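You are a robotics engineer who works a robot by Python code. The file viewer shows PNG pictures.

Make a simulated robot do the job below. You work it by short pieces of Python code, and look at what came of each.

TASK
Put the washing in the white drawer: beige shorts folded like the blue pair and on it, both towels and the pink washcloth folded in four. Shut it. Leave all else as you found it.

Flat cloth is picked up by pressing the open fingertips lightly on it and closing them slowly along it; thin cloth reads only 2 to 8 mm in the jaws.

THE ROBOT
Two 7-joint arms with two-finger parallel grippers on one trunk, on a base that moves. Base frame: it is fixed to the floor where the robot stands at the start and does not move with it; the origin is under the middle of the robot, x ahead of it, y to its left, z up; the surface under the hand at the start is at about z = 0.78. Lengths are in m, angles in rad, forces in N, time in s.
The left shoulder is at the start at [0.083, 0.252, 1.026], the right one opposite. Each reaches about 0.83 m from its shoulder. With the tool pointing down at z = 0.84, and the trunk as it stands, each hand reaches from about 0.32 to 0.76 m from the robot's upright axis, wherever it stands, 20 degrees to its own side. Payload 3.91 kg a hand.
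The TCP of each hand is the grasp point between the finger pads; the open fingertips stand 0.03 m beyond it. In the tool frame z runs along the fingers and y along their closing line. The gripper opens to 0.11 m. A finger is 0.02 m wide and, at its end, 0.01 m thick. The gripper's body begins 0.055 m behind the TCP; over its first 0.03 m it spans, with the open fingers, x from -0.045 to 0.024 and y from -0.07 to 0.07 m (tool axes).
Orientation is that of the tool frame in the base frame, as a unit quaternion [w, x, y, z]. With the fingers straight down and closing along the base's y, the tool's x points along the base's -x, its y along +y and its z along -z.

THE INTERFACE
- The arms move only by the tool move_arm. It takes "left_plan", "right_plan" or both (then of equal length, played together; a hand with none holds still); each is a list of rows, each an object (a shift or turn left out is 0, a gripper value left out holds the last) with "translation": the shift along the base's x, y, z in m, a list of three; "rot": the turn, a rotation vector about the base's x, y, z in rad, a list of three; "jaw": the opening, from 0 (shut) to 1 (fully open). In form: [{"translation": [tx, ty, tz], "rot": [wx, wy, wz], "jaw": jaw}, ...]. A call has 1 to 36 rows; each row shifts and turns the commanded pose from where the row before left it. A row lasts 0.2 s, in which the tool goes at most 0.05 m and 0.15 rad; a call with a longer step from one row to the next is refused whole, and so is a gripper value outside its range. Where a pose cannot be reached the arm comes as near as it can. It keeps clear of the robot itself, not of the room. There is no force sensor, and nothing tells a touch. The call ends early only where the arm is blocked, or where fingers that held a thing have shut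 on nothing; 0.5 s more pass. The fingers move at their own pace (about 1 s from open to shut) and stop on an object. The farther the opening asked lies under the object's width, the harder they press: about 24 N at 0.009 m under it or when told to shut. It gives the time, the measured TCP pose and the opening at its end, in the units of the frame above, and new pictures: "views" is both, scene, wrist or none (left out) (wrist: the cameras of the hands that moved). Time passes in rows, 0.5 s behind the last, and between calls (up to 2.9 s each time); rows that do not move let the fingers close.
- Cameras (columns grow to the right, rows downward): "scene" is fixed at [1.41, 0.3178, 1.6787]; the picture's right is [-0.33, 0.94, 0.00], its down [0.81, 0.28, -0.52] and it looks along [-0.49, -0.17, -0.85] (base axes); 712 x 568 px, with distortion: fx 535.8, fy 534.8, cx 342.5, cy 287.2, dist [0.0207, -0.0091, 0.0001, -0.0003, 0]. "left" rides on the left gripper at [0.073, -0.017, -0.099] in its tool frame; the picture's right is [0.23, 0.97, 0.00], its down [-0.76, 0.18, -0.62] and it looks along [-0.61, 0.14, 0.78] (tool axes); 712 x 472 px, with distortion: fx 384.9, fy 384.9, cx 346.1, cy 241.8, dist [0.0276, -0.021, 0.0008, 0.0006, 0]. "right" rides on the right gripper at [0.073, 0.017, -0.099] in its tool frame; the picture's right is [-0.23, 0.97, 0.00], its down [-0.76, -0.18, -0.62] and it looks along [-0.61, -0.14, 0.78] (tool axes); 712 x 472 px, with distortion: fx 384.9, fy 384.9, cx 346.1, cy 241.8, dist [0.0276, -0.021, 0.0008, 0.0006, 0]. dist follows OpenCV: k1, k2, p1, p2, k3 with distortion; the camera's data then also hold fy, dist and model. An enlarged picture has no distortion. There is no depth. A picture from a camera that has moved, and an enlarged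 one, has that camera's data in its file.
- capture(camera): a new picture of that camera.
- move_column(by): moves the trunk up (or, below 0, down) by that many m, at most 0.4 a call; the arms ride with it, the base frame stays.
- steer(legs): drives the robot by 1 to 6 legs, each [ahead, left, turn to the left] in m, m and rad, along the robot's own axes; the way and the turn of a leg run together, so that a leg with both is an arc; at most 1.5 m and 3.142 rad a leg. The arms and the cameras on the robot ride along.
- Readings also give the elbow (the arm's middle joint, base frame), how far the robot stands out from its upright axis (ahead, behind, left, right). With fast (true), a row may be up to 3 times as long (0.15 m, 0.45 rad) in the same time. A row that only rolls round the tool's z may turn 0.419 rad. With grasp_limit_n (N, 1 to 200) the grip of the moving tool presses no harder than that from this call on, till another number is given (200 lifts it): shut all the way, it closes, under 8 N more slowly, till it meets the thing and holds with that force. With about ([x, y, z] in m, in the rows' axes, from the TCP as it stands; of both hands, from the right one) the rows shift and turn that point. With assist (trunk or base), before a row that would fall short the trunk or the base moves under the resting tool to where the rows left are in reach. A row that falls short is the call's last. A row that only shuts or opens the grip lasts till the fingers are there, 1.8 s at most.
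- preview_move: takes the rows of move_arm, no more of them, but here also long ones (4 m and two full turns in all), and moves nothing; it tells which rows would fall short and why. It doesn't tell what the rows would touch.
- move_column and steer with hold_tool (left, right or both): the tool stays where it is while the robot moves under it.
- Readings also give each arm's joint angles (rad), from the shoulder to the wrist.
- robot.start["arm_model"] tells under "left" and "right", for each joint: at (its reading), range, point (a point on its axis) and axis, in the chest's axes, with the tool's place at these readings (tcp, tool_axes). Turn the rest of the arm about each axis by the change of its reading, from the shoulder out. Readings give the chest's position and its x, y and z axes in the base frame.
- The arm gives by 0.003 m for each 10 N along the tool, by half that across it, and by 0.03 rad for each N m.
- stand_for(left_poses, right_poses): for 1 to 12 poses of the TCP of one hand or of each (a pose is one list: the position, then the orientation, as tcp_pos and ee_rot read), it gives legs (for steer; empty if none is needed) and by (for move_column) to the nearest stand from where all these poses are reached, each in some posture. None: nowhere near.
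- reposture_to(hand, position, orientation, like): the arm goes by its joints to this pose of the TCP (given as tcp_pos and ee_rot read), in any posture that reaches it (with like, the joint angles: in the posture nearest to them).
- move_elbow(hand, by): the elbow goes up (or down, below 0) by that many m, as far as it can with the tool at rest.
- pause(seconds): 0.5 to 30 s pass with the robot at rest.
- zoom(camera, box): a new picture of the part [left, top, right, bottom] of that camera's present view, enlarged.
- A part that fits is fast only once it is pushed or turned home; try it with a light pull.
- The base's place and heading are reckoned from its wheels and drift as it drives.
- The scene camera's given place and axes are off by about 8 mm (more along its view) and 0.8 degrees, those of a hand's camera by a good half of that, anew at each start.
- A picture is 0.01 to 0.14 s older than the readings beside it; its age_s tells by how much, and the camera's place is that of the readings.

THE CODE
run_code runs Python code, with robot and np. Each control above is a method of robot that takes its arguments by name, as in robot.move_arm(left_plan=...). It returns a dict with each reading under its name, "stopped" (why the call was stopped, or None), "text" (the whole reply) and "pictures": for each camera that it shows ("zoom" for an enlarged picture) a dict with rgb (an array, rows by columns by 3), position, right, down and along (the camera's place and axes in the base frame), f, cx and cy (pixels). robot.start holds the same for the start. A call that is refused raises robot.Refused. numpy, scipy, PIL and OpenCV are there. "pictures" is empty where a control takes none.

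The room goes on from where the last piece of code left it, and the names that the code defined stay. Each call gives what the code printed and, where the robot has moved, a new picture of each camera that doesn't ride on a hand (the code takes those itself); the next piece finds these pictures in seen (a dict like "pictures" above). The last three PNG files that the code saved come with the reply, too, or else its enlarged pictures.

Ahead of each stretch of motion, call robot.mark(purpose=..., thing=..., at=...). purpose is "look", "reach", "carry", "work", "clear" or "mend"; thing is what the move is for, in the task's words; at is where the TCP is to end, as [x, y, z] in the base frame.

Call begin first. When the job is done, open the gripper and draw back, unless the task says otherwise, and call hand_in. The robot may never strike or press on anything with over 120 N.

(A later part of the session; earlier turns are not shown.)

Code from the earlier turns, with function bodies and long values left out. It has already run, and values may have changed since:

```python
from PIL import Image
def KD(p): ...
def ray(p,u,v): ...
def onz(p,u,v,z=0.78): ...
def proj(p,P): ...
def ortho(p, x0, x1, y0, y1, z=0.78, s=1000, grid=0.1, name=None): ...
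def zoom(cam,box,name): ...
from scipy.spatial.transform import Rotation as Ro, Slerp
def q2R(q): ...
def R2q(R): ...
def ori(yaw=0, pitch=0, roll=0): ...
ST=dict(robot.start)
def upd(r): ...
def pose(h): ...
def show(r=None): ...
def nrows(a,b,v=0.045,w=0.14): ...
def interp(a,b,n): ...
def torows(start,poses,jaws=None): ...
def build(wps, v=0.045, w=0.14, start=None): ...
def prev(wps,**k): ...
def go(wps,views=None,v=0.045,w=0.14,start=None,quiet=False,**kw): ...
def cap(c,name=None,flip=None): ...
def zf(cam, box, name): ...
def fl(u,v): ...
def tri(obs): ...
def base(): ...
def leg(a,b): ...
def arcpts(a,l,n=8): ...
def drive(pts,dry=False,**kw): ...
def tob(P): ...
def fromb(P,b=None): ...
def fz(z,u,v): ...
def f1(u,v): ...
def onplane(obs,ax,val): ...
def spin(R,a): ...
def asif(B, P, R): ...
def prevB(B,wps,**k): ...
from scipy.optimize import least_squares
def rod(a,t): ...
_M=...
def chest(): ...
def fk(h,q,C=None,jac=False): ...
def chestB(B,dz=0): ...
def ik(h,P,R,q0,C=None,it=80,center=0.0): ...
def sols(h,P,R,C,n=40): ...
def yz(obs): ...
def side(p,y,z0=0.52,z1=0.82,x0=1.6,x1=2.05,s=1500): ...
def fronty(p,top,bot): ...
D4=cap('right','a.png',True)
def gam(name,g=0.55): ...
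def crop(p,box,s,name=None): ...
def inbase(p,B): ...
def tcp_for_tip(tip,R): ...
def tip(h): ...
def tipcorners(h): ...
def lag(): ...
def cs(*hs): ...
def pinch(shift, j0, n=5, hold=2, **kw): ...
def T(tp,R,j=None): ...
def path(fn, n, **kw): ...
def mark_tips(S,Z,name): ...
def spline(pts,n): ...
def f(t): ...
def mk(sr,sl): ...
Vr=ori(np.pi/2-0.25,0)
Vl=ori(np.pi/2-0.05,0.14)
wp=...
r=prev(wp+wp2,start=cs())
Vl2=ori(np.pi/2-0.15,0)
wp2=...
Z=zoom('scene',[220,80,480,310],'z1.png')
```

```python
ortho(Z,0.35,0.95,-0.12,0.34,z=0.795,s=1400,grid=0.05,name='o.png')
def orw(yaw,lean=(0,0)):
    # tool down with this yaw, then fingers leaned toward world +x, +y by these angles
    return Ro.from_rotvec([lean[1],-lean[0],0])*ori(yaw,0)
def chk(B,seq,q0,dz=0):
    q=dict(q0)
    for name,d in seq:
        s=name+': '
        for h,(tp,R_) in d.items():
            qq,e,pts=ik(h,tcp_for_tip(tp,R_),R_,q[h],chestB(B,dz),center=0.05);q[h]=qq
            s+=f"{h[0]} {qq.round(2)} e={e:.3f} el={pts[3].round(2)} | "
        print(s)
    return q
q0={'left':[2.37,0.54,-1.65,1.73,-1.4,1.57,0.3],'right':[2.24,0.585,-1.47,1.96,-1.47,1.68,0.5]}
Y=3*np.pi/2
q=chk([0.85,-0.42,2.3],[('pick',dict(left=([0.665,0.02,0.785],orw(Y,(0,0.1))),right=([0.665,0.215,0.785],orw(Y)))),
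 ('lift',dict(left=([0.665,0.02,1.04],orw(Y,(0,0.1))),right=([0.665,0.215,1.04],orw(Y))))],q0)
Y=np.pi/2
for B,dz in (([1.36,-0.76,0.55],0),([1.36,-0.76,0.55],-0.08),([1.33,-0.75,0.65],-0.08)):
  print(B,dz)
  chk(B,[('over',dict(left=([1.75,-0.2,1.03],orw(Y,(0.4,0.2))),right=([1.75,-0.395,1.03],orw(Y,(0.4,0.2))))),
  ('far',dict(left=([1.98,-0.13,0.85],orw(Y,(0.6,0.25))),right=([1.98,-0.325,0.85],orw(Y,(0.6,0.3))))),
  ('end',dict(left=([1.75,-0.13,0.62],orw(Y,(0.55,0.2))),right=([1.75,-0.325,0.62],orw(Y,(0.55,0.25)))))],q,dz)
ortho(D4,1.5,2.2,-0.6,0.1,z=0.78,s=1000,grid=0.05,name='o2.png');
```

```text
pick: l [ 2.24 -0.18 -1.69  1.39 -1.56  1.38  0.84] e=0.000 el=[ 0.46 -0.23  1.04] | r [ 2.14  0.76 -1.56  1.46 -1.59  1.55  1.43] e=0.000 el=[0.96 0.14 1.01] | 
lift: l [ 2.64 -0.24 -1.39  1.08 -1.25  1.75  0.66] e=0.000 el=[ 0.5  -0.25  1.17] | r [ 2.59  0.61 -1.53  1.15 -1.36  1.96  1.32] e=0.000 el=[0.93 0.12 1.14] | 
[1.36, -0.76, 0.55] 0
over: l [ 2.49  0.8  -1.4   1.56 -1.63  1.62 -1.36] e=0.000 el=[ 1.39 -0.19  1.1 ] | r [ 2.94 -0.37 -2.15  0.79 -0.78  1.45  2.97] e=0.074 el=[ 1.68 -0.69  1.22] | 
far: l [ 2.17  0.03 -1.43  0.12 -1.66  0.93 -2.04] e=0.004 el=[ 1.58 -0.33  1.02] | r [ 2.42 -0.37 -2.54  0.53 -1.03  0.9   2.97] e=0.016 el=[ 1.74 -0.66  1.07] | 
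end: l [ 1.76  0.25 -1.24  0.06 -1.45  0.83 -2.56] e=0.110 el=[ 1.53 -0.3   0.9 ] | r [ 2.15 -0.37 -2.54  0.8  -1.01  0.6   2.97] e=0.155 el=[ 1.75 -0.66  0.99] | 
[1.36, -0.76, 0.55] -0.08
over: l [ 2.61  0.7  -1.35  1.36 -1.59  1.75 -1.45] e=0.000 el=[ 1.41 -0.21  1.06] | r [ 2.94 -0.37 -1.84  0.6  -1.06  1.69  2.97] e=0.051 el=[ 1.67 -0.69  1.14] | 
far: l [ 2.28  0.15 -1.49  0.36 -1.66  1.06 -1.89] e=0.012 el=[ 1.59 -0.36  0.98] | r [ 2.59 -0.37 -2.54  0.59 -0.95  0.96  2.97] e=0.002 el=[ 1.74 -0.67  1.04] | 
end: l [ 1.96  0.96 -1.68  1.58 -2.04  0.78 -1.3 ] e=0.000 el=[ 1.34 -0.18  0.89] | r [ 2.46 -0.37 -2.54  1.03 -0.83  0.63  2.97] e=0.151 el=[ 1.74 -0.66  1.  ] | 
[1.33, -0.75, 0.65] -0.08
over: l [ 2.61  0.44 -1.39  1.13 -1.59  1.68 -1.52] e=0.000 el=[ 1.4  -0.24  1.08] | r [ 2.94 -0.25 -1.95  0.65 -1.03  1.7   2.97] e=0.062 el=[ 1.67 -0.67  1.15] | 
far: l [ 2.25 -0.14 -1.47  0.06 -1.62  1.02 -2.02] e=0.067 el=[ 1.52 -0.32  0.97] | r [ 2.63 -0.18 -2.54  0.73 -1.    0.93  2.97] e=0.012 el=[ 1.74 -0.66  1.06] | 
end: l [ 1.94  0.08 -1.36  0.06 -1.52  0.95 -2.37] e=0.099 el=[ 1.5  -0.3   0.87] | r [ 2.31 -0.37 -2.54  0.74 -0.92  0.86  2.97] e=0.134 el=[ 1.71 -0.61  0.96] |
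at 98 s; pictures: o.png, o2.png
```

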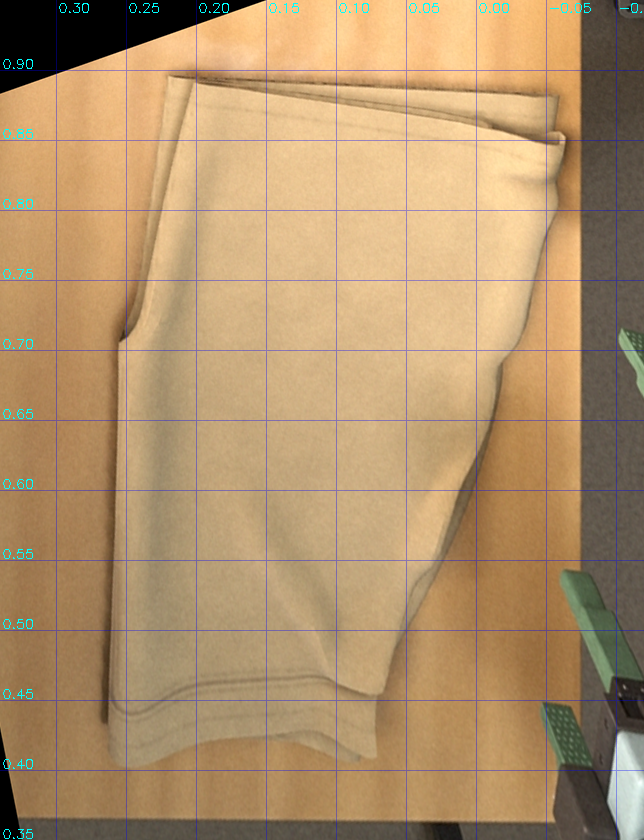

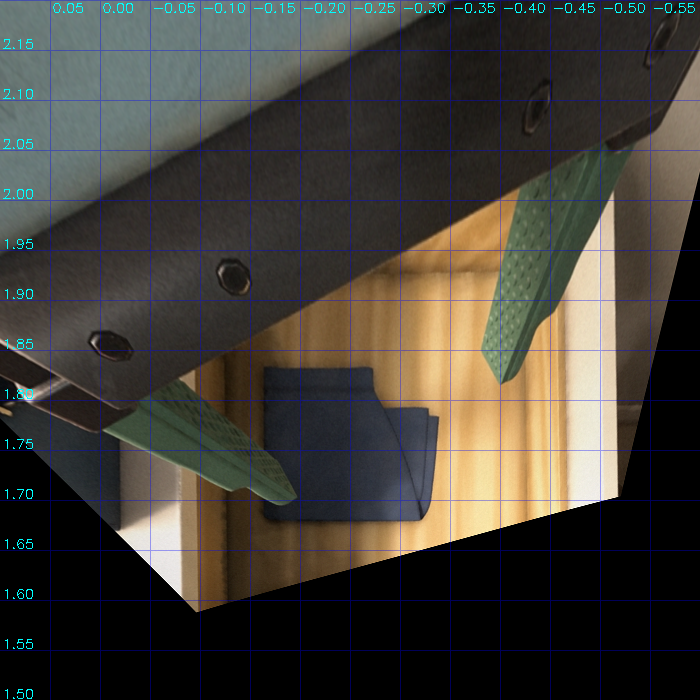

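```python
def chestB(B,dz=0):
    # trunk model: lower trunk bows more (from the two heights measured)
    z=1.0374+dz;pit=np.interp(z,[0.75,0.9536,1.0374,1.27],[0.87,0.680,0.599,0.37]);x=np.interp(z,[0.75,0.9536,1.0374,1.27],[0.125,0.0847,0.069,0.02])
    Rz=Ro.from_euler('z',B[2]).as_matrix()
    return Rz@np.array([x,0,z])+[B[0],B[1],0],Rz@Ro.from_euler('y',pit).as_matrix()
def ik(h,P,R,q0,C=None,center=0.0,**k):
    m=_M[h];lo,hi=m['rg'][:,0]+0.02,m['rg'][:,1]-0.02;q0=np.clip(np.array(q0,float),lo+1e-3,hi-1e-3)
    def res(q):
        p,Rm,pts=fk(h,q,C)
        return np.r_[p-P,0.3*(Ro.from_matrix(Rm)*R.inv()).as_rotvec(),0.002*(q-q0)]
    s=least_squares(res,q0,bounds=(lo,hi),max_nfev=60)
    return s.x,np.linalg.norm(s.fun[:6]),fk(h,s.x,C)[2]
q0={'left':[2.37,0.54,-1.65,1.73,-1.4,1.57,-1.0],'right':[2.4,0.4,-1.5,1.5,-1.47,1.68,-0.8]}
Y=np.pi/2
seq=[('over',dict(left=([1.75,-0.2,1.03],orw(Y,(0.4,0.2))),right=([1.75,-0.405,1.03],orw(Y,(0.4,0.2))))),
  ('far',dict(left=([1.96,-0.14,0.84],orw(Y,(0.65,0.35))),right=([1.96,-0.345,0.84],orw(Y,(0.65,0.35))))),
  ('mid',dict(left=([1.84,-0.13,0.74],orw(Y,(0.6,0.35))),right=([1.84,-0.335,0.74],orw(Y,(0.6,0.35))))),
  ('end',dict(left=([1.745,-0.12,0.62],orw(Y,(0.55,0.35))),right=([1.745,-0.325,0.62],orw(Y,(0.55,0.35)))))]
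for B,dz in (([1.36,-0.76,0.55],-0.05),([1.36,-0.76,0.6],-0.1),([1.30,-0.74,0.6],-0.1),([1.25,-0.72,0.6],-0.1)):
  print(B,dz);chk(B,seq,q0,dz)
```

```text
[1.36, -0.76, 0.55] -0.05
over: l [ 2.7   0.78 -1.51  1.52 -1.52  1.64 -1.37] e=0.000 el=[ 1.39 -0.2   1.1 ] | r [ 2.75 -0.11 -1.41  1.28 -1.54  1.78 -2.77] e=0.000 el=[ 1.78 -0.72  1.15] | 
far: l [ 2.3   0.41 -1.65  0.97 -1.89  0.94 -1.44] e=0.000 el=[ 1.52 -0.24  1.  ] | r [ 2.4  -0.02 -1.77  1.13 -2.04  1.23 -2.87] e=0.000 el=[ 1.83 -0.72  1.03] | 
mid: l [ 2.18  0.78 -1.72  1.5  -2.13  0.91 -1.17] e=0.000 el=[ 1.42 -0.18  0.96] | r [ 2.27 -0.14 -1.84  1.31 -2.17  1.3  -2.53] e=0.000 el=[ 1.81 -0.69  0.98] | 
end: l [ 1.98  0.96 -1.78  1.65 -2.39  0.77 -1.02] e=0.000 el=[ 1.35 -0.17  0.92] | r [ 2.04 -0.33 -1.97  1.2  -2.3   1.27 -2.35] e=0.000 el=[ 1.76 -0.65  0.91] | 
[1.36, -0.76, 0.6] -0.1
over: l [ 2.81  0.65 -1.47  1.36 -1.48  1.7  -1.43] e=0.000 el=[ 1.4  -0.21  1.07] | r [ 2.86 -0.08 -1.35  1.22 -1.51  1.88 -2.8 ] e=0.000 el=[ 1.78 -0.71  1.12] | 
far: l [ 2.42  0.32 -1.62  0.89 -1.82  1.01 -1.51] e=0.000 el=[ 1.52 -0.25  0.97] | r [ 2.51  0.08 -1.7   1.24 -2.02  1.34 -2.87] e=0.000 el=[ 1.85 -0.72  1.  ] | 
mid: l [ 2.32  0.73 -1.7   1.51 -2.04  0.98 -1.22] e=0.000 el=[ 1.41 -0.18  0.93] | r [ 2.39 -0.04 -1.77  1.44 -2.13  1.41 -2.53] e=0.000 el=[ 1.83 -0.69  0.96] | 
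end: l [ 2.13  0.94 -1.78  1.71 -2.29  0.86 -1.08] e=0.000 el=[ 1.34 -0.16  0.89] | r [ 2.18 -0.23 -1.89  1.39 -2.26  1.39 -2.31] e=0.000 el=[ 1.79 -0.65  0.89] | 
[1.3, -0.74, 0.6] -0.1
over: l [ 2.8   0.47 -1.51  1.16 -1.49  1.66 -1.46] e=0.000 el=[ 1.39 -0.22  1.08] | r [ 2.84  0.04 -1.38  1.25 -1.53  1.85 -2.9 ] e=0.000 el=[ 1.75 -0.72  1.11] | 
far: l [ 2.39 -0.08 -1.62  0.2  -1.63  0.95 -1.85] e=0.004 el=[ 1.54 -0.34  0.96] | r [ 2.55  0.14 -1.8   1.16 -1.93  1.21 -2.98] e=0.000 el=[ 1.8  -0.72  1.01] | 
mid: l [ 2.33  0.53 -1.73  1.29 -1.99  0.95 -1.23] e=0.000 el=[ 1.41 -0.19  0.94] | r [ 2.44  0.06 -1.85  1.44 -2.07  1.28 -2.59] e=0.000 el=[ 1.8  -0.7   0.98] | 
end: l [ 2.16  0.76 -1.81  1.56 -2.25  0.87 -1.04] e=0.000 el=[ 1.34 -0.16  0.89] | r [ 2.24 -0.1  -1.95  1.44 -2.23  1.28 -2.34] e=0.000 el=[ 1.76 -0.65  0.91] | 
[1.25, -0.72, 0.6] -0.1
over: l [ 2.79  0.29 -1.55  0.93 -1.49  1.62 -1.52] e=0.000 el=[ 1.39 -0.24  1.09] | r [ 2.8   0.14 -1.38  1.27 -1.57  1.85 -2.98] e=0.003 el=[ 1.72 -0.72  1.1 ] | 
far: l [ 2.38 -0.14 -1.6   0.19 -1.7   0.9  -1.78] e=0.039 el=[ 1.5  -0.33  0.96] | r [ 2.75  0.1  -2.26  1.14 -1.58  0.88 -2.98] e=0.010 el=[ 1.73 -0.71  1.06] | 
mid: l [ 2.25 -0.13 -1.57  0.05 -1.66  0.95 -1.96] e=0.052 el=[ 1.5  -0.33  0.92] | r [ 2.72  0.   -2.29  1.43 -1.76  0.89 -2.54] e=0.000 el=[ 1.72 -0.68  1.05] | 
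end: l [ 2.06 -0.04 -1.55  0.05 -1.65  0.86 -2.05] e=0.104 el=[ 1.48 -0.31  0.86] | r [ 2.53 -0.16 -2.33  1.47 -1.98  0.92 -2.19] e=0.000 el=[ 1.7  -0.63  0.99] |
at 98 s; pictures: none, as the robot has not moved
```

```python
Y=np.pi/2
q0={'right':ST['right_joint angles']}
seq=[('grip',dict(right=([0.44,0.17,0.785],orw(Y,(0.1,0))))),
('q1',dict(right=([0.52,0.17,0.94],orw(Y,(0.1,0))))),
('top',dict(right=([0.675,0.17,1.0],orw(Y,(-0.3,0))))),
('q3',dict(right=([0.82,0.17,0.94],orw(Y,(-0.8,0))))),
('end',dict(right=([0.90,0.17,0.825],orw(Y,(-1.05,0)))))]
for B in ([0.55,-0.36,1.57],[0.55,-0.38,1.75],[0.5,-0.38,1.65]):
    print(B);chk(B,seq,q0)
```

```text
[0.55, -0.36, 1.57]
grip: r [ 2.15 -0.22 -1.62  1.02 -1.6   1.62 -1.9 ] e=0.000 el=[0.7  0.04 1.02] | 
q1: r [ 2.38  0.01 -1.45  1.25 -1.44  1.84 -1.89] e=0.000 el=[0.78 0.05 1.1 ] | 
top: r [ 2.31  0.6  -1.2   1.62 -1.28  1.74 -2.03] e=0.000 el=[0.97 0.01 1.08] | 
q3: r [ 1.94  1.1  -1.05  1.63 -0.97  1.47 -2.58] e=0.000 el=[ 1.09 -0.1   1.  ] | 
end: r [ 1.29  1.02 -0.49  1.35 -0.99  1.61 -2.98] e=0.000 el=[ 1.08 -0.14  0.9 ] | 
[0.55, -0.38, 1.75]
grip: r [ 2.15  0.05 -1.61  1.23 -1.6   1.62 -1.79] e=0.000 el=[0.71 0.08 1.02] | 
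q1: r [ 2.38  0.27 -1.46  1.42 -1.42  1.86 -1.8 ] e=0.000 el=[0.79 0.08 1.1 ] | 
top: r [ 2.34  0.87 -1.23  1.73 -1.24  1.74 -2.  ] e=0.000 el=[0.97 0.02 1.08] | 
q3: r [ 2.08  1.41 -1.27  1.7  -0.85  1.4  -2.66] e=0.000 el=[ 1.09 -0.11  1.03] | 
end: r [ 0.84  1.12  0.02  1.39 -1.    1.65 -2.98] e=0.000 el=[ 1.07 -0.13  0.89] | 
[0.5, -0.38, 1.65]
grip: r [ 2.15  0.05 -1.61  1.26 -1.61  1.62 -1.85] e=0.000 el=[0.7  0.06 1.02] | 
q1: r [ 2.38  0.26 -1.47  1.42 -1.43  1.85 -1.89] e=0.000 el=[0.78 0.05 1.1 ] | 
top: r [ 2.33  0.82 -1.24  1.64 -1.24  1.76 -2.13] e=0.000 el=[ 0.95 -0.01  1.08] | 
q3: r [ 2.02  1.26 -1.18  1.51 -0.88  1.53 -2.74] e=0.000 el=[ 1.04 -0.12  1.02] | 
end: r [ 1.18  0.84  0.09  1.16 -1.36  1.99 -2.98] e=0.003 el=[ 0.98 -0.11  0.86] |
at 98 s; pictures: none, as the robot has not moved
```

```python
robot.mark(purpose='reach',thing='beige shorts',at=[0.435,0.17,0.87])
r=drive([[0.58,-0.35,1.62]])
Rg=orw(Y,(0.1,0));Rlp=ori(0.85,0.25)
wp=[dict(left=T([0.25,0.06,0.87],Rlp),right=T([0.45,0.165,0.85],Rg,0.65))]
r=prev(wp)
if 'every row is in reach' in r['text']:
    go(wp)
    W1=cap('right','a.png',True);W1l=cap('left','b.png',True)
```

```text
left [0.4306 0.1614 0.8899] z [-0.  0. -1.] y [-0.99  0.12  0.  ] w 0.0774 elbow [0.1651, 0.0052, 1.0757] q [2.365, 0.536, -1.646, 1.728, -1.408, 1.569, -2.128]
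right [0.673  0.1123 0.8897] z [-0. -0. -1.] y [-0.97  0.22  0.  ] w 0.0774 elbow [0.9711, 0.0411, 1.043] q [2.239, 0.585, -1.468, 1.96, -1.466, 1.677, -1.485]
t 99.7 base [0.5808, -0.3538, 1.622] out [0.57, 0.32, 0.46, 0.48] chest [0.5758, -0.2882, 1.0324] [-0.281, 0.233]
6 rows: every row is in reach
left [0.2455 0.0544 0.8992] z [ 0.17  0.19 -0.97] y [-0.75  0.66  0.  ] w 0.0774 elbow [-0.0, -0.2007, 1.0401] q [2.36, 1.354, -1.553, 2.262, -1.452, 1.443, -2.993]
right [0.4465 0.1644 0.8802] z [ 0.1   0.   -0.99] y [-0.99  0.   -0.1 ] w 0.0714 elbow [0.7152, 0.0539, 1.049] q [2.258, -0.202, -1.531, 1.049, -1.543, 1.73, -1.84]
t 101.3 base [0.5806, -0.3535, 1.622] out [0.58, 0.32, 0.64, 0.32] chest [0.5758, -0.2881, 1.0319] [-0.281, 0.233]
at 101 s; pictures: scene, a.png, b.png
```

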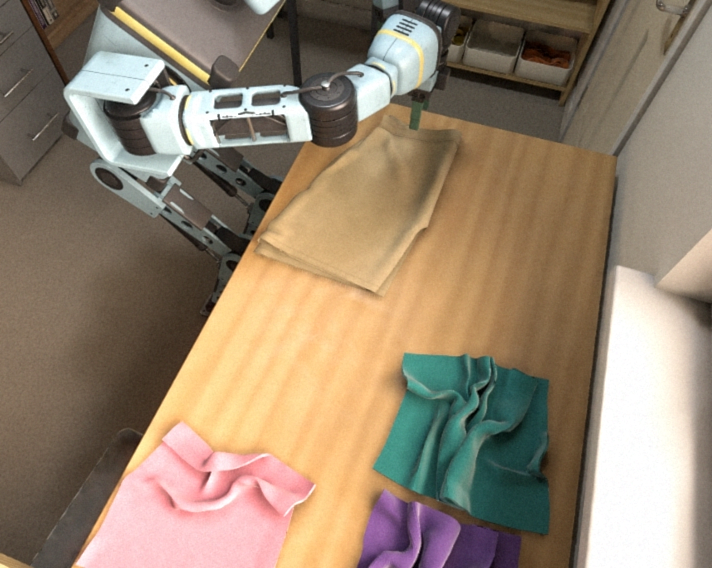

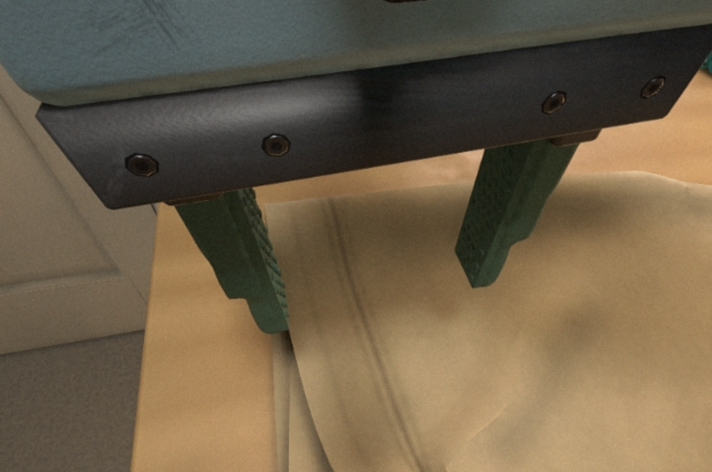

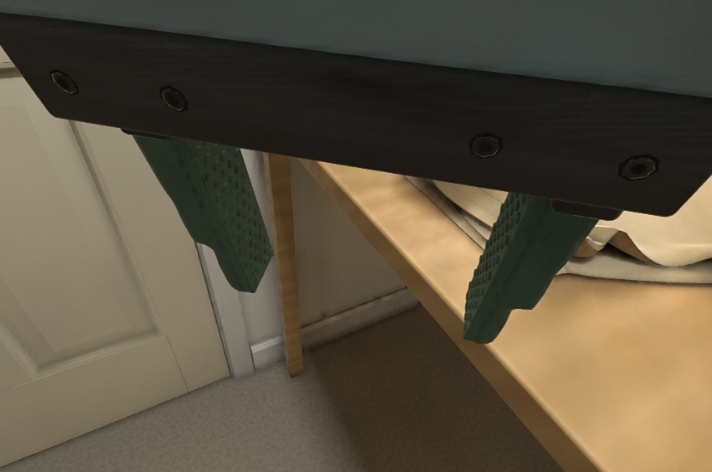

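```python
a_=ortho(W1,0.33,0.56,0.05,0.30,z=0.785,s=3000,grid=0.02);Image.fromarray((255*(a_/255.)**0.7).astype(np.uint8)).save('o.png')
zf('left',[390,160,640,310],'z1.png')
zf('right',[220,290,400,472],'z2.png')
for uv in [(273,400),(273,350),(289,400),(289,460),(305,400)]: print(uv,onz(W1,*fl(*uv),0.785).round(4))
print(onz(W1,*fl(135,440),0.781))
```

```text
(273, 400) [0.4089 0.149  0.785 ]
(273, 350) [0.4108 0.173  0.785 ]
(289, 400) [0.4161 0.1475 0.785 ]
(289, 460) [0.4136 0.1234 0.785 ]
(305, 400) [0.4233 0.146  0.785 ]
[0.35031176 0.1456703  0.781     ]
at 101 s; pictures: o.png, z1.png, z2.png
```

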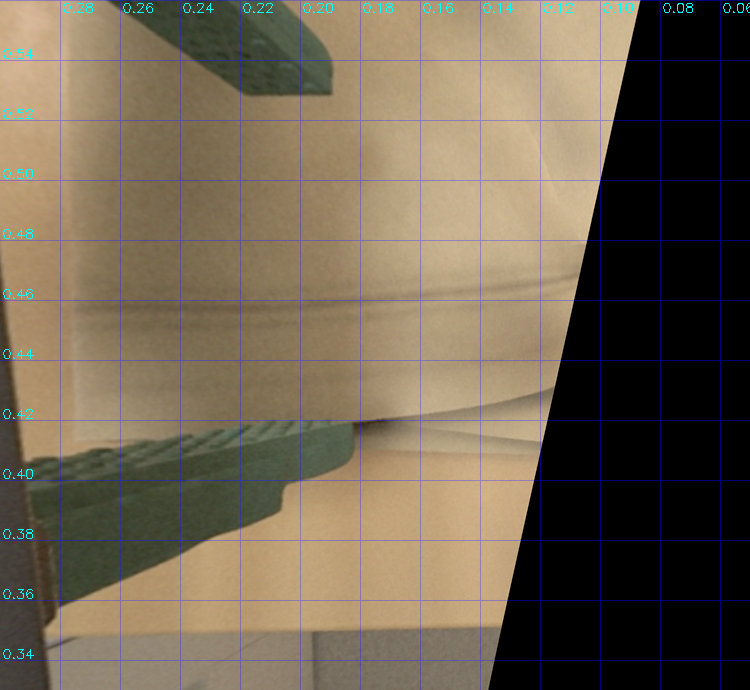

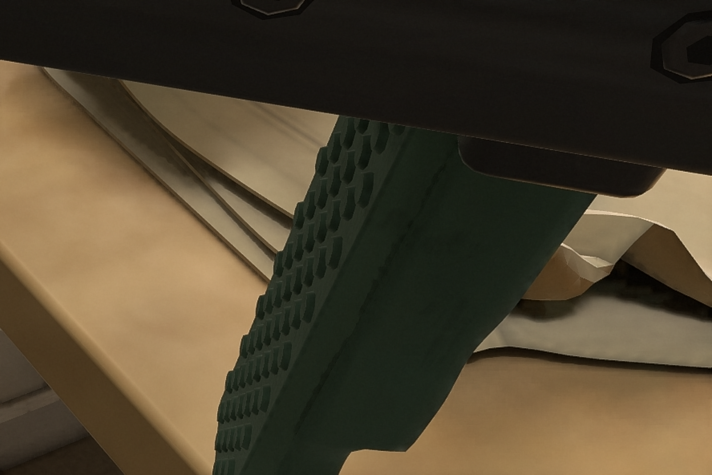

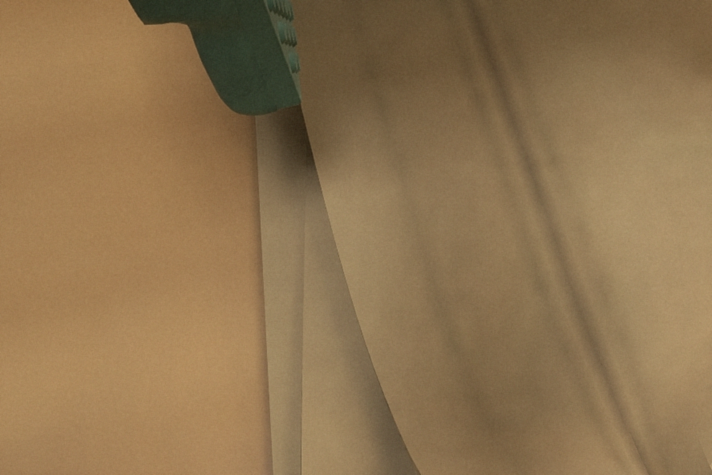

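```python
g=np.array([0.440,0.162,0.7835])
robot.mark(purpose='reach',thing='beige shorts',at=tcp_for_tip(g,Rg).tolist())
go([dict(right=T(g+[0,0,0.014],Rg),v=0.02),dict(right=T(g,Rg),v=0.0071)],start=cs('right'));print(lag())
W2=cap('right','a.png',True)
```

```text
left [0.2459 0.054  0.8994] z [ 0.16  0.19 -0.97] y [-0.75  0.66  0.  ] w 0.0774 elbow [0.001, -0.2, 1.0401] q [2.36, 1.351, -1.553, 2.262, -1.452, 1.447, -2.988]
right [0.4368 0.1623 0.8174] z [ 0.09 -0.   -1.  ] y [-1.    0.   -0.09] w 0.0708 elbow [0.707, 0.0531, 1.014] q [2.155, -0.227, -1.593, 1.026, -1.6, 1.634, -1.84]
t 102.8 base [0.5806, -0.3534, 1.622] out [0.57, 0.32, 0.64, 0.32] chest [0.5761, -0.2887, 1.032] [-0.281, 0.233]
{'right': [-0.2, 0.3, 4.0], 'left': [0.8, -0.4, 0.3]}
at 103 s; pictures: scene, a.png
```

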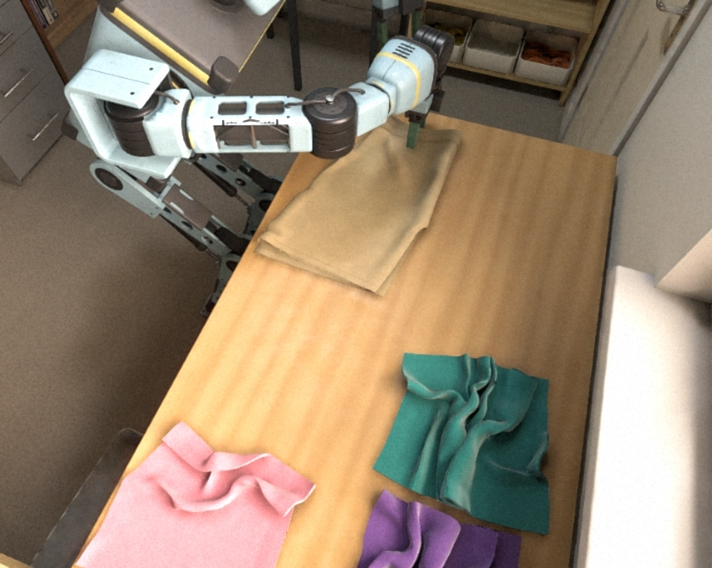

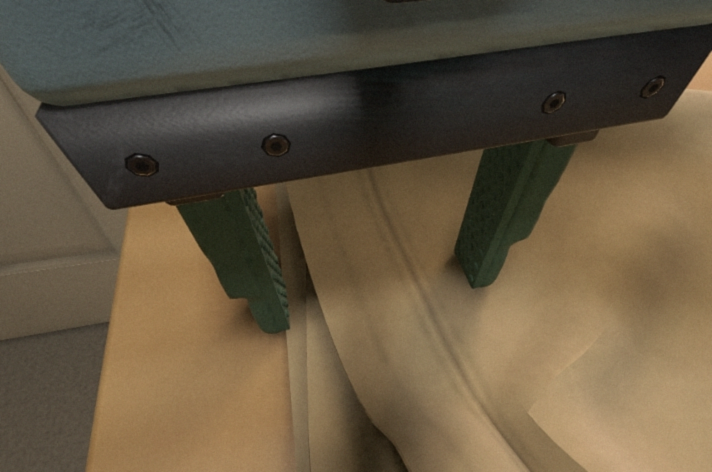

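```python
robot.mark(purpose='work',thing='beige shorts',at=[0.463,0.162,0.814])
js=[0.65,0.56,0.47,0.38,0.30,0.22,0.0];tl_=[0.07,0.075,0.085,0.10,0.12,0.15,0.16]
wp=[]
for j,t_ in zip(js,tl_):
    wd=max(j*0.11,0.018)
    wp.append(dict(right=T([0.4755-wd/2,0.162,0.784],orw(Y,(t_,0)),j)))
wp.append(dict(right=(None,None,0.0)))
go(wp,start=cs('right'));print(lag())
W3=cap('right','a.png',True);zf('right',[270,220,470,380],'z1.png');cap('left','b.png',True);
```

```text
left [0.2456 0.054  0.8993] z [ 0.16  0.19 -0.97] y [-0.75  0.66  0.  ] w 0.0774 elbow [0.001, -0.2, 1.0401] q [2.36, 1.351, -1.553, 2.262, -1.452, 1.447, -2.988]
right [0.4609 0.1621 0.8168] z [ 0.15  0.   -0.99] y [-0.99  0.   -0.15] w 0.0136 elbow [0.7212, 0.058, 1.017] q [2.166, -0.182, -1.616, 1.093, -1.599, 1.679, -1.819]
t 104.8 base [0.5806, -0.3534, 1.622] out [0.57, 0.32, 0.64, 0.32] chest [0.5758, -0.2886, 1.0319] [-0.281, 0.233]
{'right': [-0.8, 0.1, 3.2], 'left': [0.5, -0.4, 0.2]}
at 105 s; pictures: scene, a.png, z1.png, b.png
```

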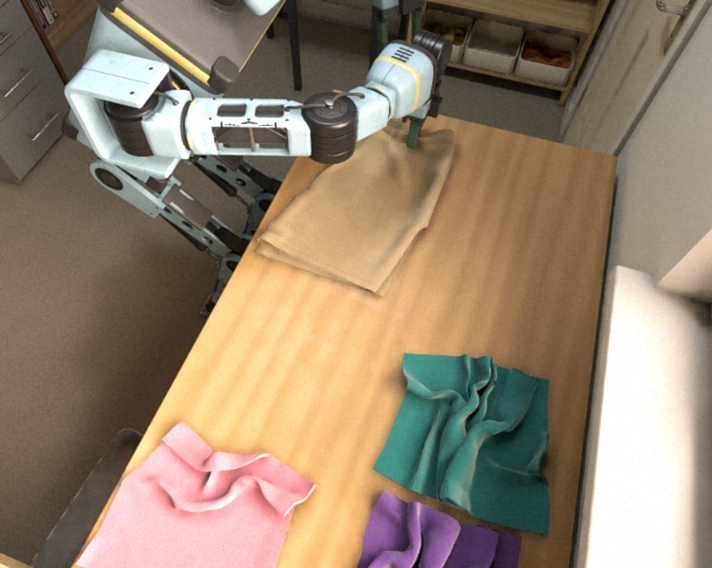

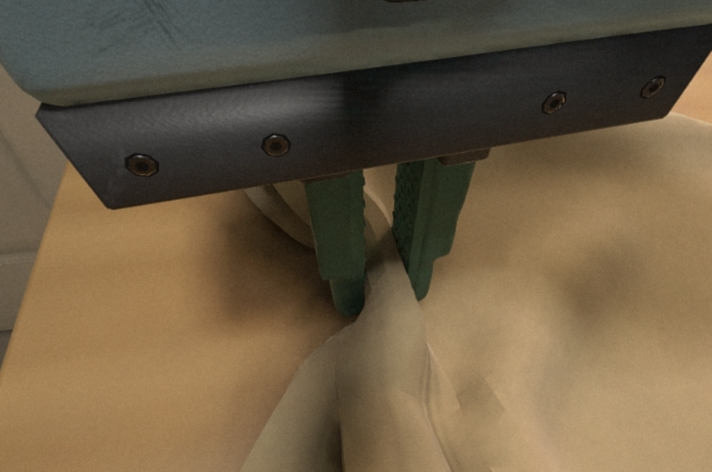

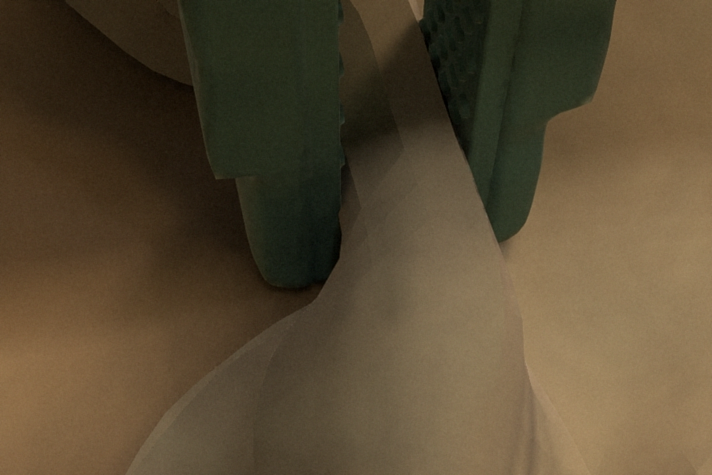

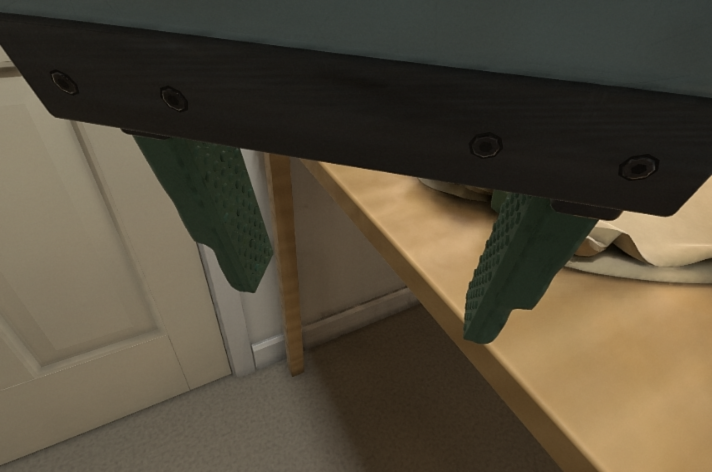

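```python
xf=0.675
def arcp(a,rad=0.188,lean=None):
    return [xf-rad*np.cos(a),0.162,0.79+rad*np.sin(a)*0.95]
wp=[dict(right=T([0.472,0.162,0.812],orw(Y,(0.1,0))),v=0.016)]
for a_ in np.linspace(0.3,1.0,5): wp.append(dict(right=T(arcp(a_,0.197),orw(Y,(0.1-0.25*a_,0))),v=0.049))
robot.mark(purpose='work',thing='beige shorts',at=wp[-1]['right'][0].tolist())
go(wp,start=cs('right'))
cap('right','a.png',True);cap('left','b.png',True);zoom('scene',[240,70,500,310],'z1.png');
```

```text
left [0.2454 0.0544 0.8991] z [ 0.17  0.19 -0.97] y [-0.75  0.66 -0.  ] w 0.0774 elbow [0.0001, -0.1999, 1.0401] q [2.36, 1.353, -1.555, 2.262, -1.452, 1.447, -2.99]
right [0.5728 0.162  0.9778] z [-0.15  0.   -0.99] y [-0.99 -0.    0.15] w 0.0126 elbow [0.8809, 0.0659, 1.077] q [2.327, 0.298, -1.339, 1.553, -1.391, 1.702, -1.796]
t 106.7 base [0.5806, -0.3534, 1.622] out [0.56, 0.32, 0.64, 0.39] chest [0.5757, -0.2881, 1.0321] [-0.281, 0.233]
at 108 s; pictures: scene, a.png, b.png, z1.png
```

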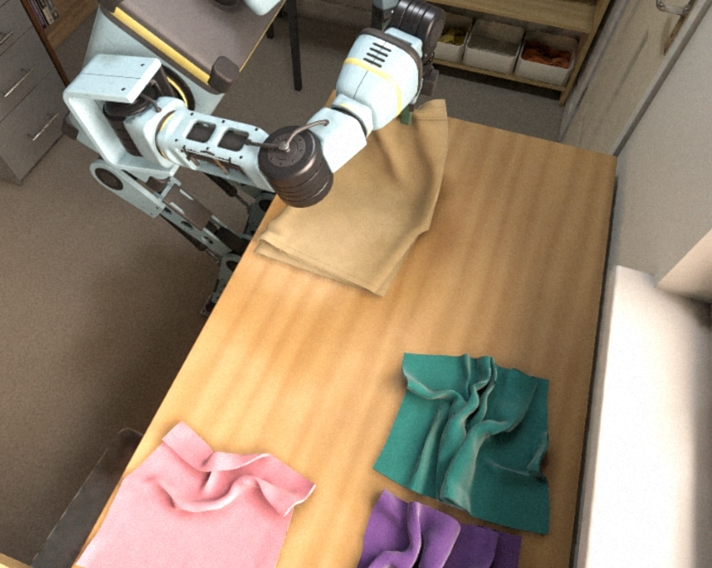

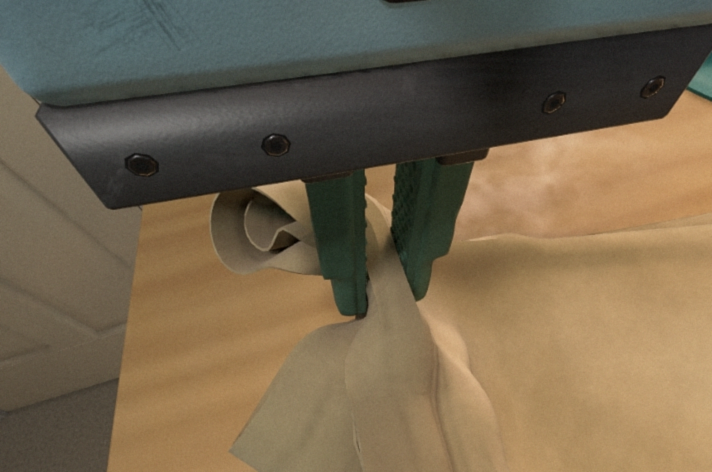

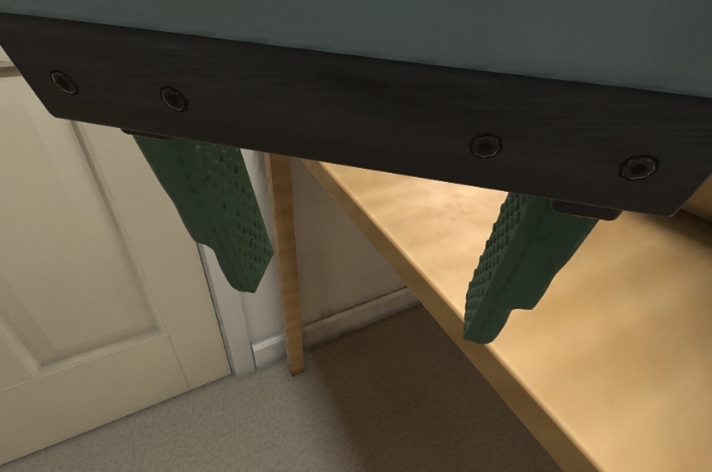

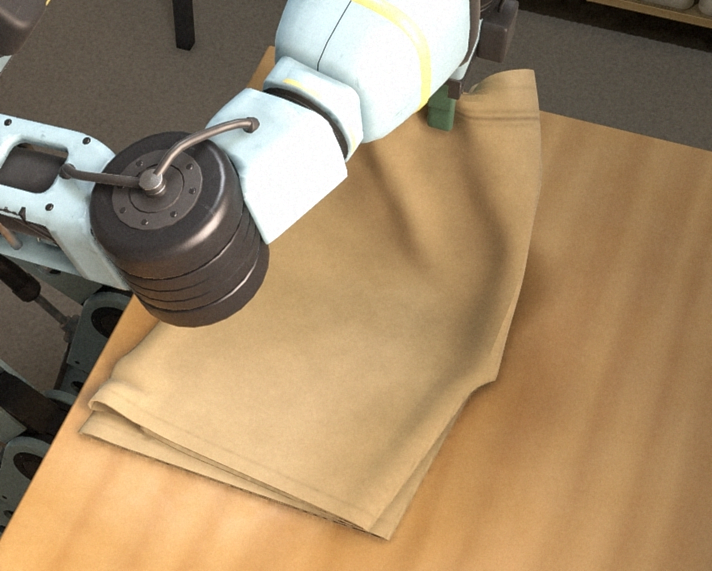

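```python
sp=spline([[0.5686,0.162,0.9475,-0.15],[0.635,0.162,0.972,-0.33],[0.705,0.161,0.972,-0.52],[0.77,0.160,0.945,-0.70],[0.825,0.159,0.895,-0.85],[0.860,0.158,0.83,-0.95]],0)
wp=path(lambda t:dict(right=T(sp(t)[:3],orw(Y,(sp(t)[3],0)))),15)
r=prev(wp,start=cs('right'))
if 'every row is in reach' in r['text']:
    robot.mark(purpose='work',thing='beige shorts',at=wp[-1]['right'][0].tolist())
    go(wp,start=cs('right'))
    X1=cap('right','a.png',True);Z=zoom('scene',[220,130,480,360],'z1.png')
```

```text
15 rows: every row is in reach
left [0.2453 0.0545 0.8992] z [ 0.17  0.19 -0.97] y [-0.75  0.66 -0.  ] w 0.0774 elbow [0.0001, -0.1999, 1.0401] q [2.361, 1.351, -1.553, 2.262, -1.45, 1.449, -2.988]
right [0.884  0.1591 0.8474] z [-0.81 -0.01 -0.59] y [-0.59  0.    0.81] w 0.0122 elbow [1.1319, -0.1343, 0.9661] q [1.593, 1.276, -1.035, 1.674, -0.824, 1.244, -2.904]
t 111.2 base [0.5806, -0.3534, 1.622] out [0.54, 0.32, 0.64, 0.63] chest [0.5756, -0.2881, 1.0315] [-0.281, 0.233]
at 111 s; pictures: scene, a.png, z1.png
```

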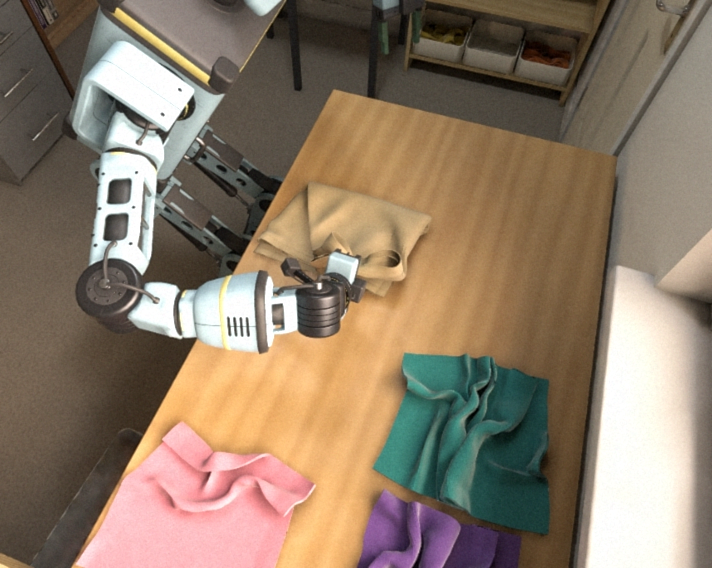

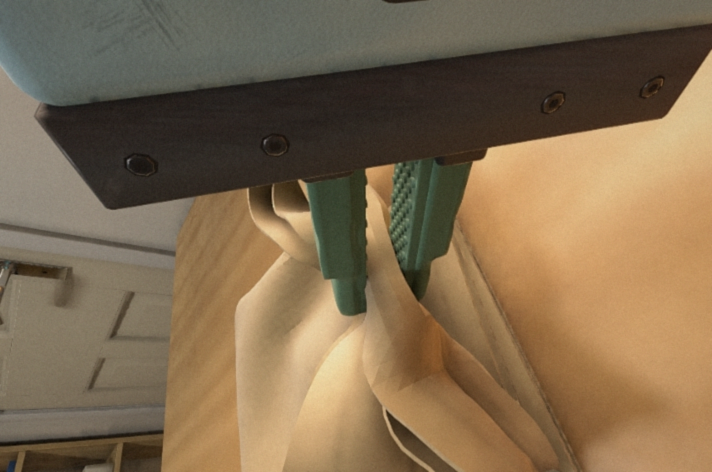

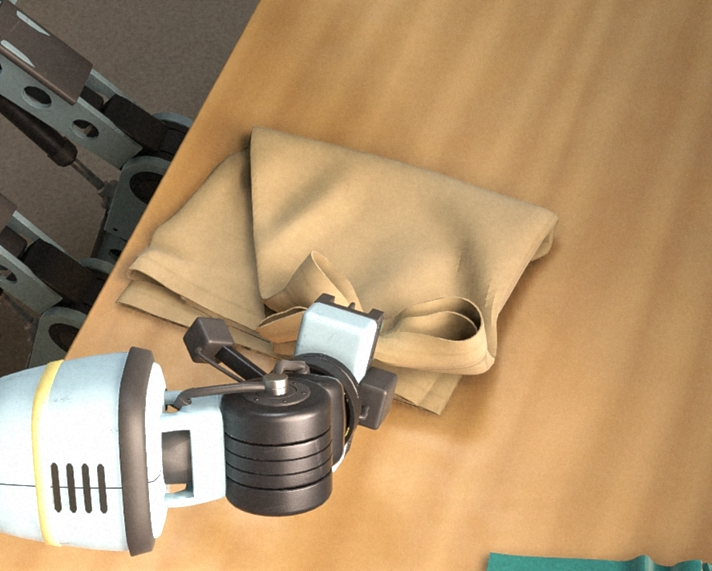

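```python
ortho(Z,0.6,1.0,-0.12,0.34,z=0.805,s=1600,grid=0.05,name='o.png');
```

```text
at 111 s; pictures: o.png
```

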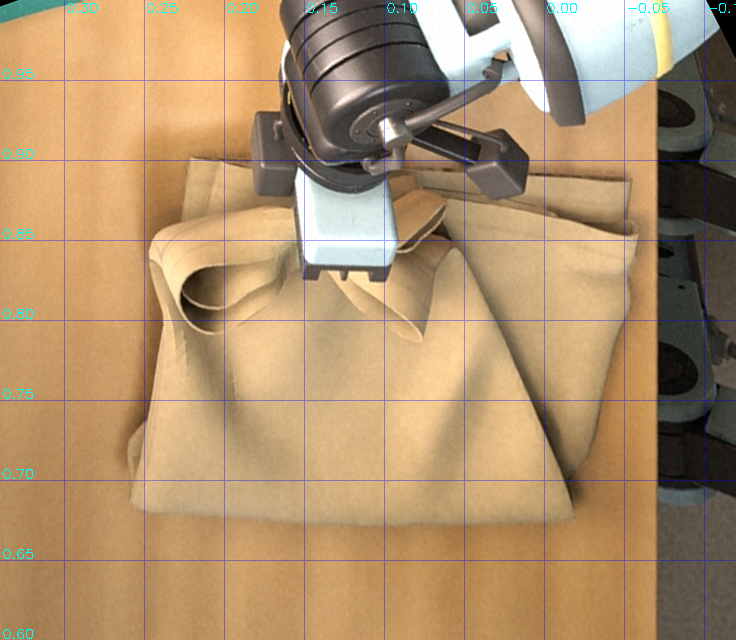

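```python
Re=orw(Y,(-0.95,0))
wp=[dict(right=T([0.866,0.158,0.827],Re,0.3),n=2),dict(right=T([0.90,0.158,0.816],orw(Y,(-0.85,0))),v=0.014),dict(right=T([0.955,0.158,0.81],orw(Y,(-0.7,0))),v=0.018),dict(right=T([0.96,0.10,0.87],orw(Y,(-0.35,0))))]
r=prev(wp,start=cs('right'))
if 'every row is in reach' in r['text']:
    robot.mark(purpose='clear',thing='beige shorts',at=wp[-1]['right'][0].tolist())
    go(wp,start=cs('right'))
    X2=cap('right','a.png',True);Z=zoom('scene',[220,130,480,360],'z1.png')
```

```text
11 rows: every row is in reach
left [0.2457 0.0546 0.8991] z [ 0.17  0.19 -0.97] y [-0.75  0.66 -0.  ] w 0.0774 elbow [0.0011, -0.2, 1.0401] q [2.361, 1.351, -1.553, 2.262, -1.45, 1.449, -2.988]
right [0.9706 0.1011 0.898 ] z [-0.34  0.   -0.94] y [-0.94 -0.    0.34] w 0.0332 elbow [1.151, -0.1779, 1.0108] q [1.766, 1.452, -0.955, 1.908, -1.241, 1.611, -2.613]
t 113.9 base [0.5806, -0.3534, 1.622] out [0.48, 0.32, 0.64, 0.65] chest [0.576, -0.2879, 1.0315] [-0.281, 0.233]
at 114 s; pictures: scene, a.png, z1.png
```

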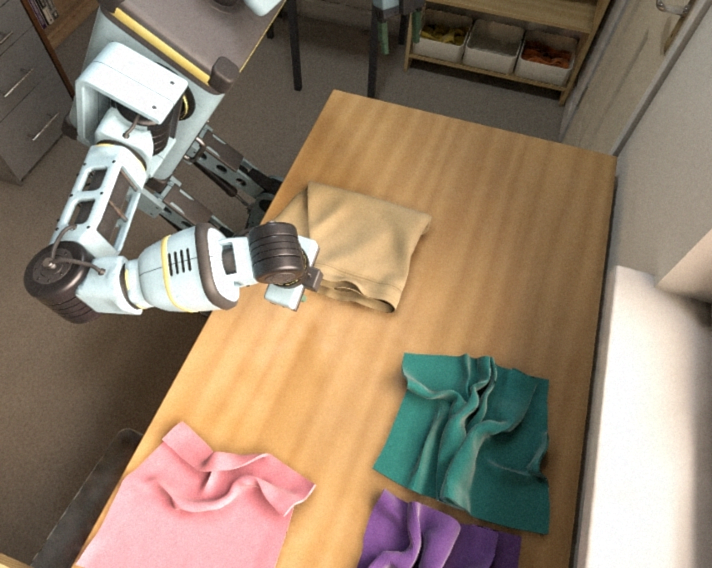

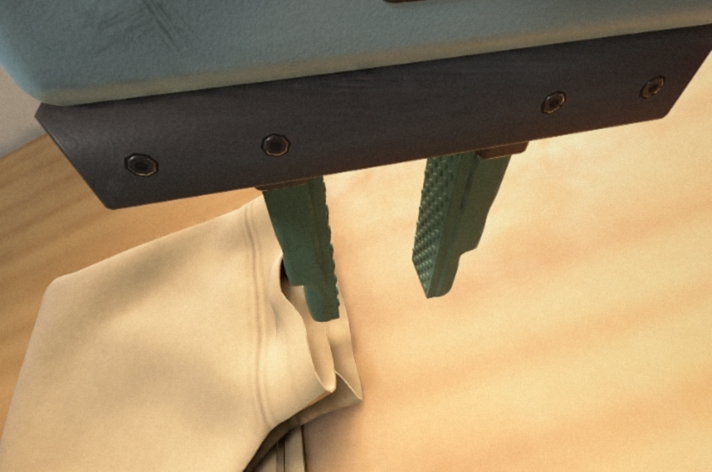

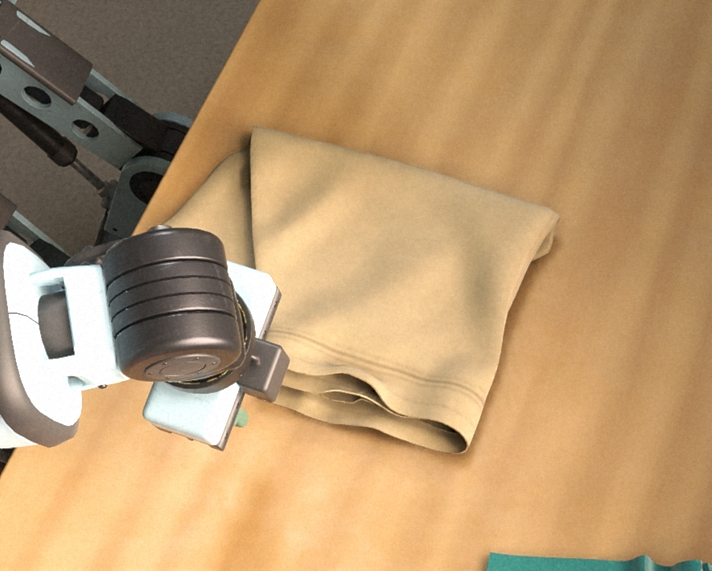

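```python
q0={'left':[2.37,0.54,-1.65,1.73,-1.4,1.57,-1.0],'right':[2.4,0.4,-1.5,1.5,-1.47,1.68,-2.5]}
seq=[('pick',dict(left=([0.71,0.228,0.79],orw(Y,(0.17,0.1))),right=([0.71,0.025,0.79],orw(Y,(0.17,0.0))))),
('shut',dict(left=([0.735,0.228,0.79],orw(Y,(0.45,0.1))),right=([0.735,0.025,0.79],orw(Y,(0.45,0.0))))),
('lift',dict(left=([0.80,0.18,1.05],orw(Y,(0.4,0.2))),right=([0.80,-0.023,1.05],orw(Y,(0.4,0.2)))))]
for B in ([0.36,-0.40,0.7],[0.40,-0.40,0.8],[0.45,-0.40,0.9],[0.52,-0.38,1.0]):
    print(B);chk(B,seq,q0)
```

```text
[0.36, -0.4, 0.7]
pick: l [ 2.22  0.64 -1.73  1.31 -1.59  1.29 -1.59] e=0.000 el=[0.37 0.16 1.04] | r [ 2.21 -0.17 -1.69  1.15 -1.64  1.55 -2.68] e=0.000 el=[ 0.78 -0.26  1.03] | 
shut: l [ 2.16  0.75 -1.67  1.44 -1.67  1.01 -1.54] e=0.000 el=[0.33 0.17 1.02] | r [ 2.26 -0.24 -1.81  1.17 -1.78  1.59 -2.59] e=0.000 el=[ 0.76 -0.25  1.05] | 
lift: l [ 2.57  0.39 -1.57  1.07 -1.52  1.47 -1.57] e=0.000 el=[0.42 0.11 1.15] | r [ 2.62  0.1  -1.5   1.35 -1.6   1.74 -2.78] e=0.000 el=[ 0.82 -0.35  1.17] | 
[0.4, -0.4, 0.8]
pick: l [ 2.22  0.58 -1.72  1.33 -1.59  1.29 -1.61] e=0.000 el=[0.37 0.16 1.04] | r [ 2.21 -0.08 -1.68  1.33 -1.64  1.57 -2.5 ] e=0.000 el=[ 0.83 -0.24  1.04] | 
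shut: l [ 2.15  0.69 -1.66  1.46 -1.67  1.02 -1.57] e=0.000 el=[0.34 0.17 1.02] | r [ 2.27 -0.16 -1.81  1.33 -1.76  1.64 -2.43] e=0.000 el=[ 0.81 -0.23  1.05] | 
lift: l [ 2.56  0.35 -1.55  1.12 -1.5   1.47 -1.58] e=0.000 el=[0.42 0.11 1.15] | r [ 2.64  0.18 -1.48  1.52 -1.57  1.81 -2.61] e=0.000 el=[ 0.87 -0.32  1.18] | 
[0.45, -0.4, 0.9]
pick: l [ 2.22  0.56 -1.72  1.39 -1.6   1.29 -1.64] e=0.000 el=[0.37 0.15 1.04] | r [ 2.21 -0.03 -1.68  1.47 -1.63  1.59 -2.32] e=0.000 el=[ 0.88 -0.21  1.04] | 
shut: l [ 2.15  0.67 -1.65  1.5  -1.66  1.02 -1.61] e=0.000 el=[0.34 0.16 1.02] | r [ 2.27 -0.12 -1.8   1.45 -1.72  1.69 -2.26] e=0.000 el=[ 0.85 -0.19  1.05] | 
lift: l [ 2.57  0.35 -1.53  1.21 -1.47  1.46 -1.58] e=0.000 el=[0.42 0.11 1.15] | r [ 2.65  0.22 -1.46  1.65 -1.52  1.88 -2.42] e=0.000 el=[ 0.92 -0.29  1.18] | 
[0.52, -0.38, 1.0]
pick: l [ 2.23  0.61 -1.72  1.57 -1.62  1.28 -1.6 ] e=0.000 el=[0.37 0.16 1.04] | r [ 2.22 -0.02 -1.68  1.64 -1.61  1.61 -2.06] e=0.000 el=[ 0.93 -0.15  1.04] | 
shut: l [ 2.15  0.72 -1.66  1.66 -1.68  1.02 -1.59] e=0.000 el=[0.34 0.16 1.02] | r [ 2.28 -0.12 -1.79  1.59 -1.66  1.75 -2.02] e=0.000 el=[ 0.9  -0.13  1.06] | 
lift: l [ 2.58  0.41 -1.5   1.42 -1.45  1.46 -1.52] e=0.000 el=[0.42 0.13 1.15] | r [ 2.67  0.22 -1.4   1.81 -1.41  1.96 -2.15] e=0.000 el=[ 0.97 -0.23  1.19] |
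at 114 s; pictures: none, as the robot has not moved
```

```python
robot.mark(purpose='reach',thing='beige shorts',at=[0.70,0.025,0.88])
r=drive([[0.45,-0.42,0.9]])
RLp=orw(Y,(0.17,0.1));RRp=orw(Y,(0.17,0.05))
wp=[dict(left=T([0.70,0.22,0.86],RLp,0.68),right=T([0.70,0.015,0.86],RRp,0.68))]
r=prev(wp)
if 'every row is in reach' in r['text']:
    go(wp)
    W1=cap('right','a.png',True);W1l=cap('left','b.png',True)
```

```text
left [0.4707 0.1087 0.8992] z [ 0.25  0.03 -0.97] y [-0.13  0.99 -0.  ] w 0.0774 elbow [0.1191, 0.08, 1.04] q [2.361, 1.351, -1.553, 2.262, -1.45, 1.449, -2.988]
right [ 1.0454 -0.3361  0.8975] z [-0.26  0.23 -0.94] y [-0.71  0.62  0.34] w 0.0332 elbow [0.995, -0.664, 1.011] q [1.765, 1.452, -0.955, 1.904, -1.239, 1.611, -2.615]
t 116.3 base [0.4513, -0.421, 0.896] out [0.48, 0.32, 0.64, 0.65] chest [0.4917, -0.3664, 1.0316] [-0.28, 0.234]
12 rows: every row is in reach
left [0.6951 0.2166 0.8893] z [ 0.17  0.1  -0.98] y [-0.99  0.01 -0.17] w 0.0744 elbow [0.363, 0.1311, 1.0559] q [2.3, 0.585, -1.607, 1.358, -1.553, 1.449, -1.691]
right [0.6943 0.0135 0.8895] z [ 0.17  0.05 -0.98] y [-0.99  0.   -0.17] w 0.0744 elbow [0.8671, -0.2239, 1.0491] q [2.255, -0.052, -1.494, 1.443, -1.655, 1.747, -2.334]
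t 119.2 base [0.451, -0.421, 0.894] out [0.69, 0.32, 0.48, 0.31] chest [0.4912, -0.3667, 1.0318] [-0.28, 0.234]
at 119 s; pictures: scene, a.png, b.png
```

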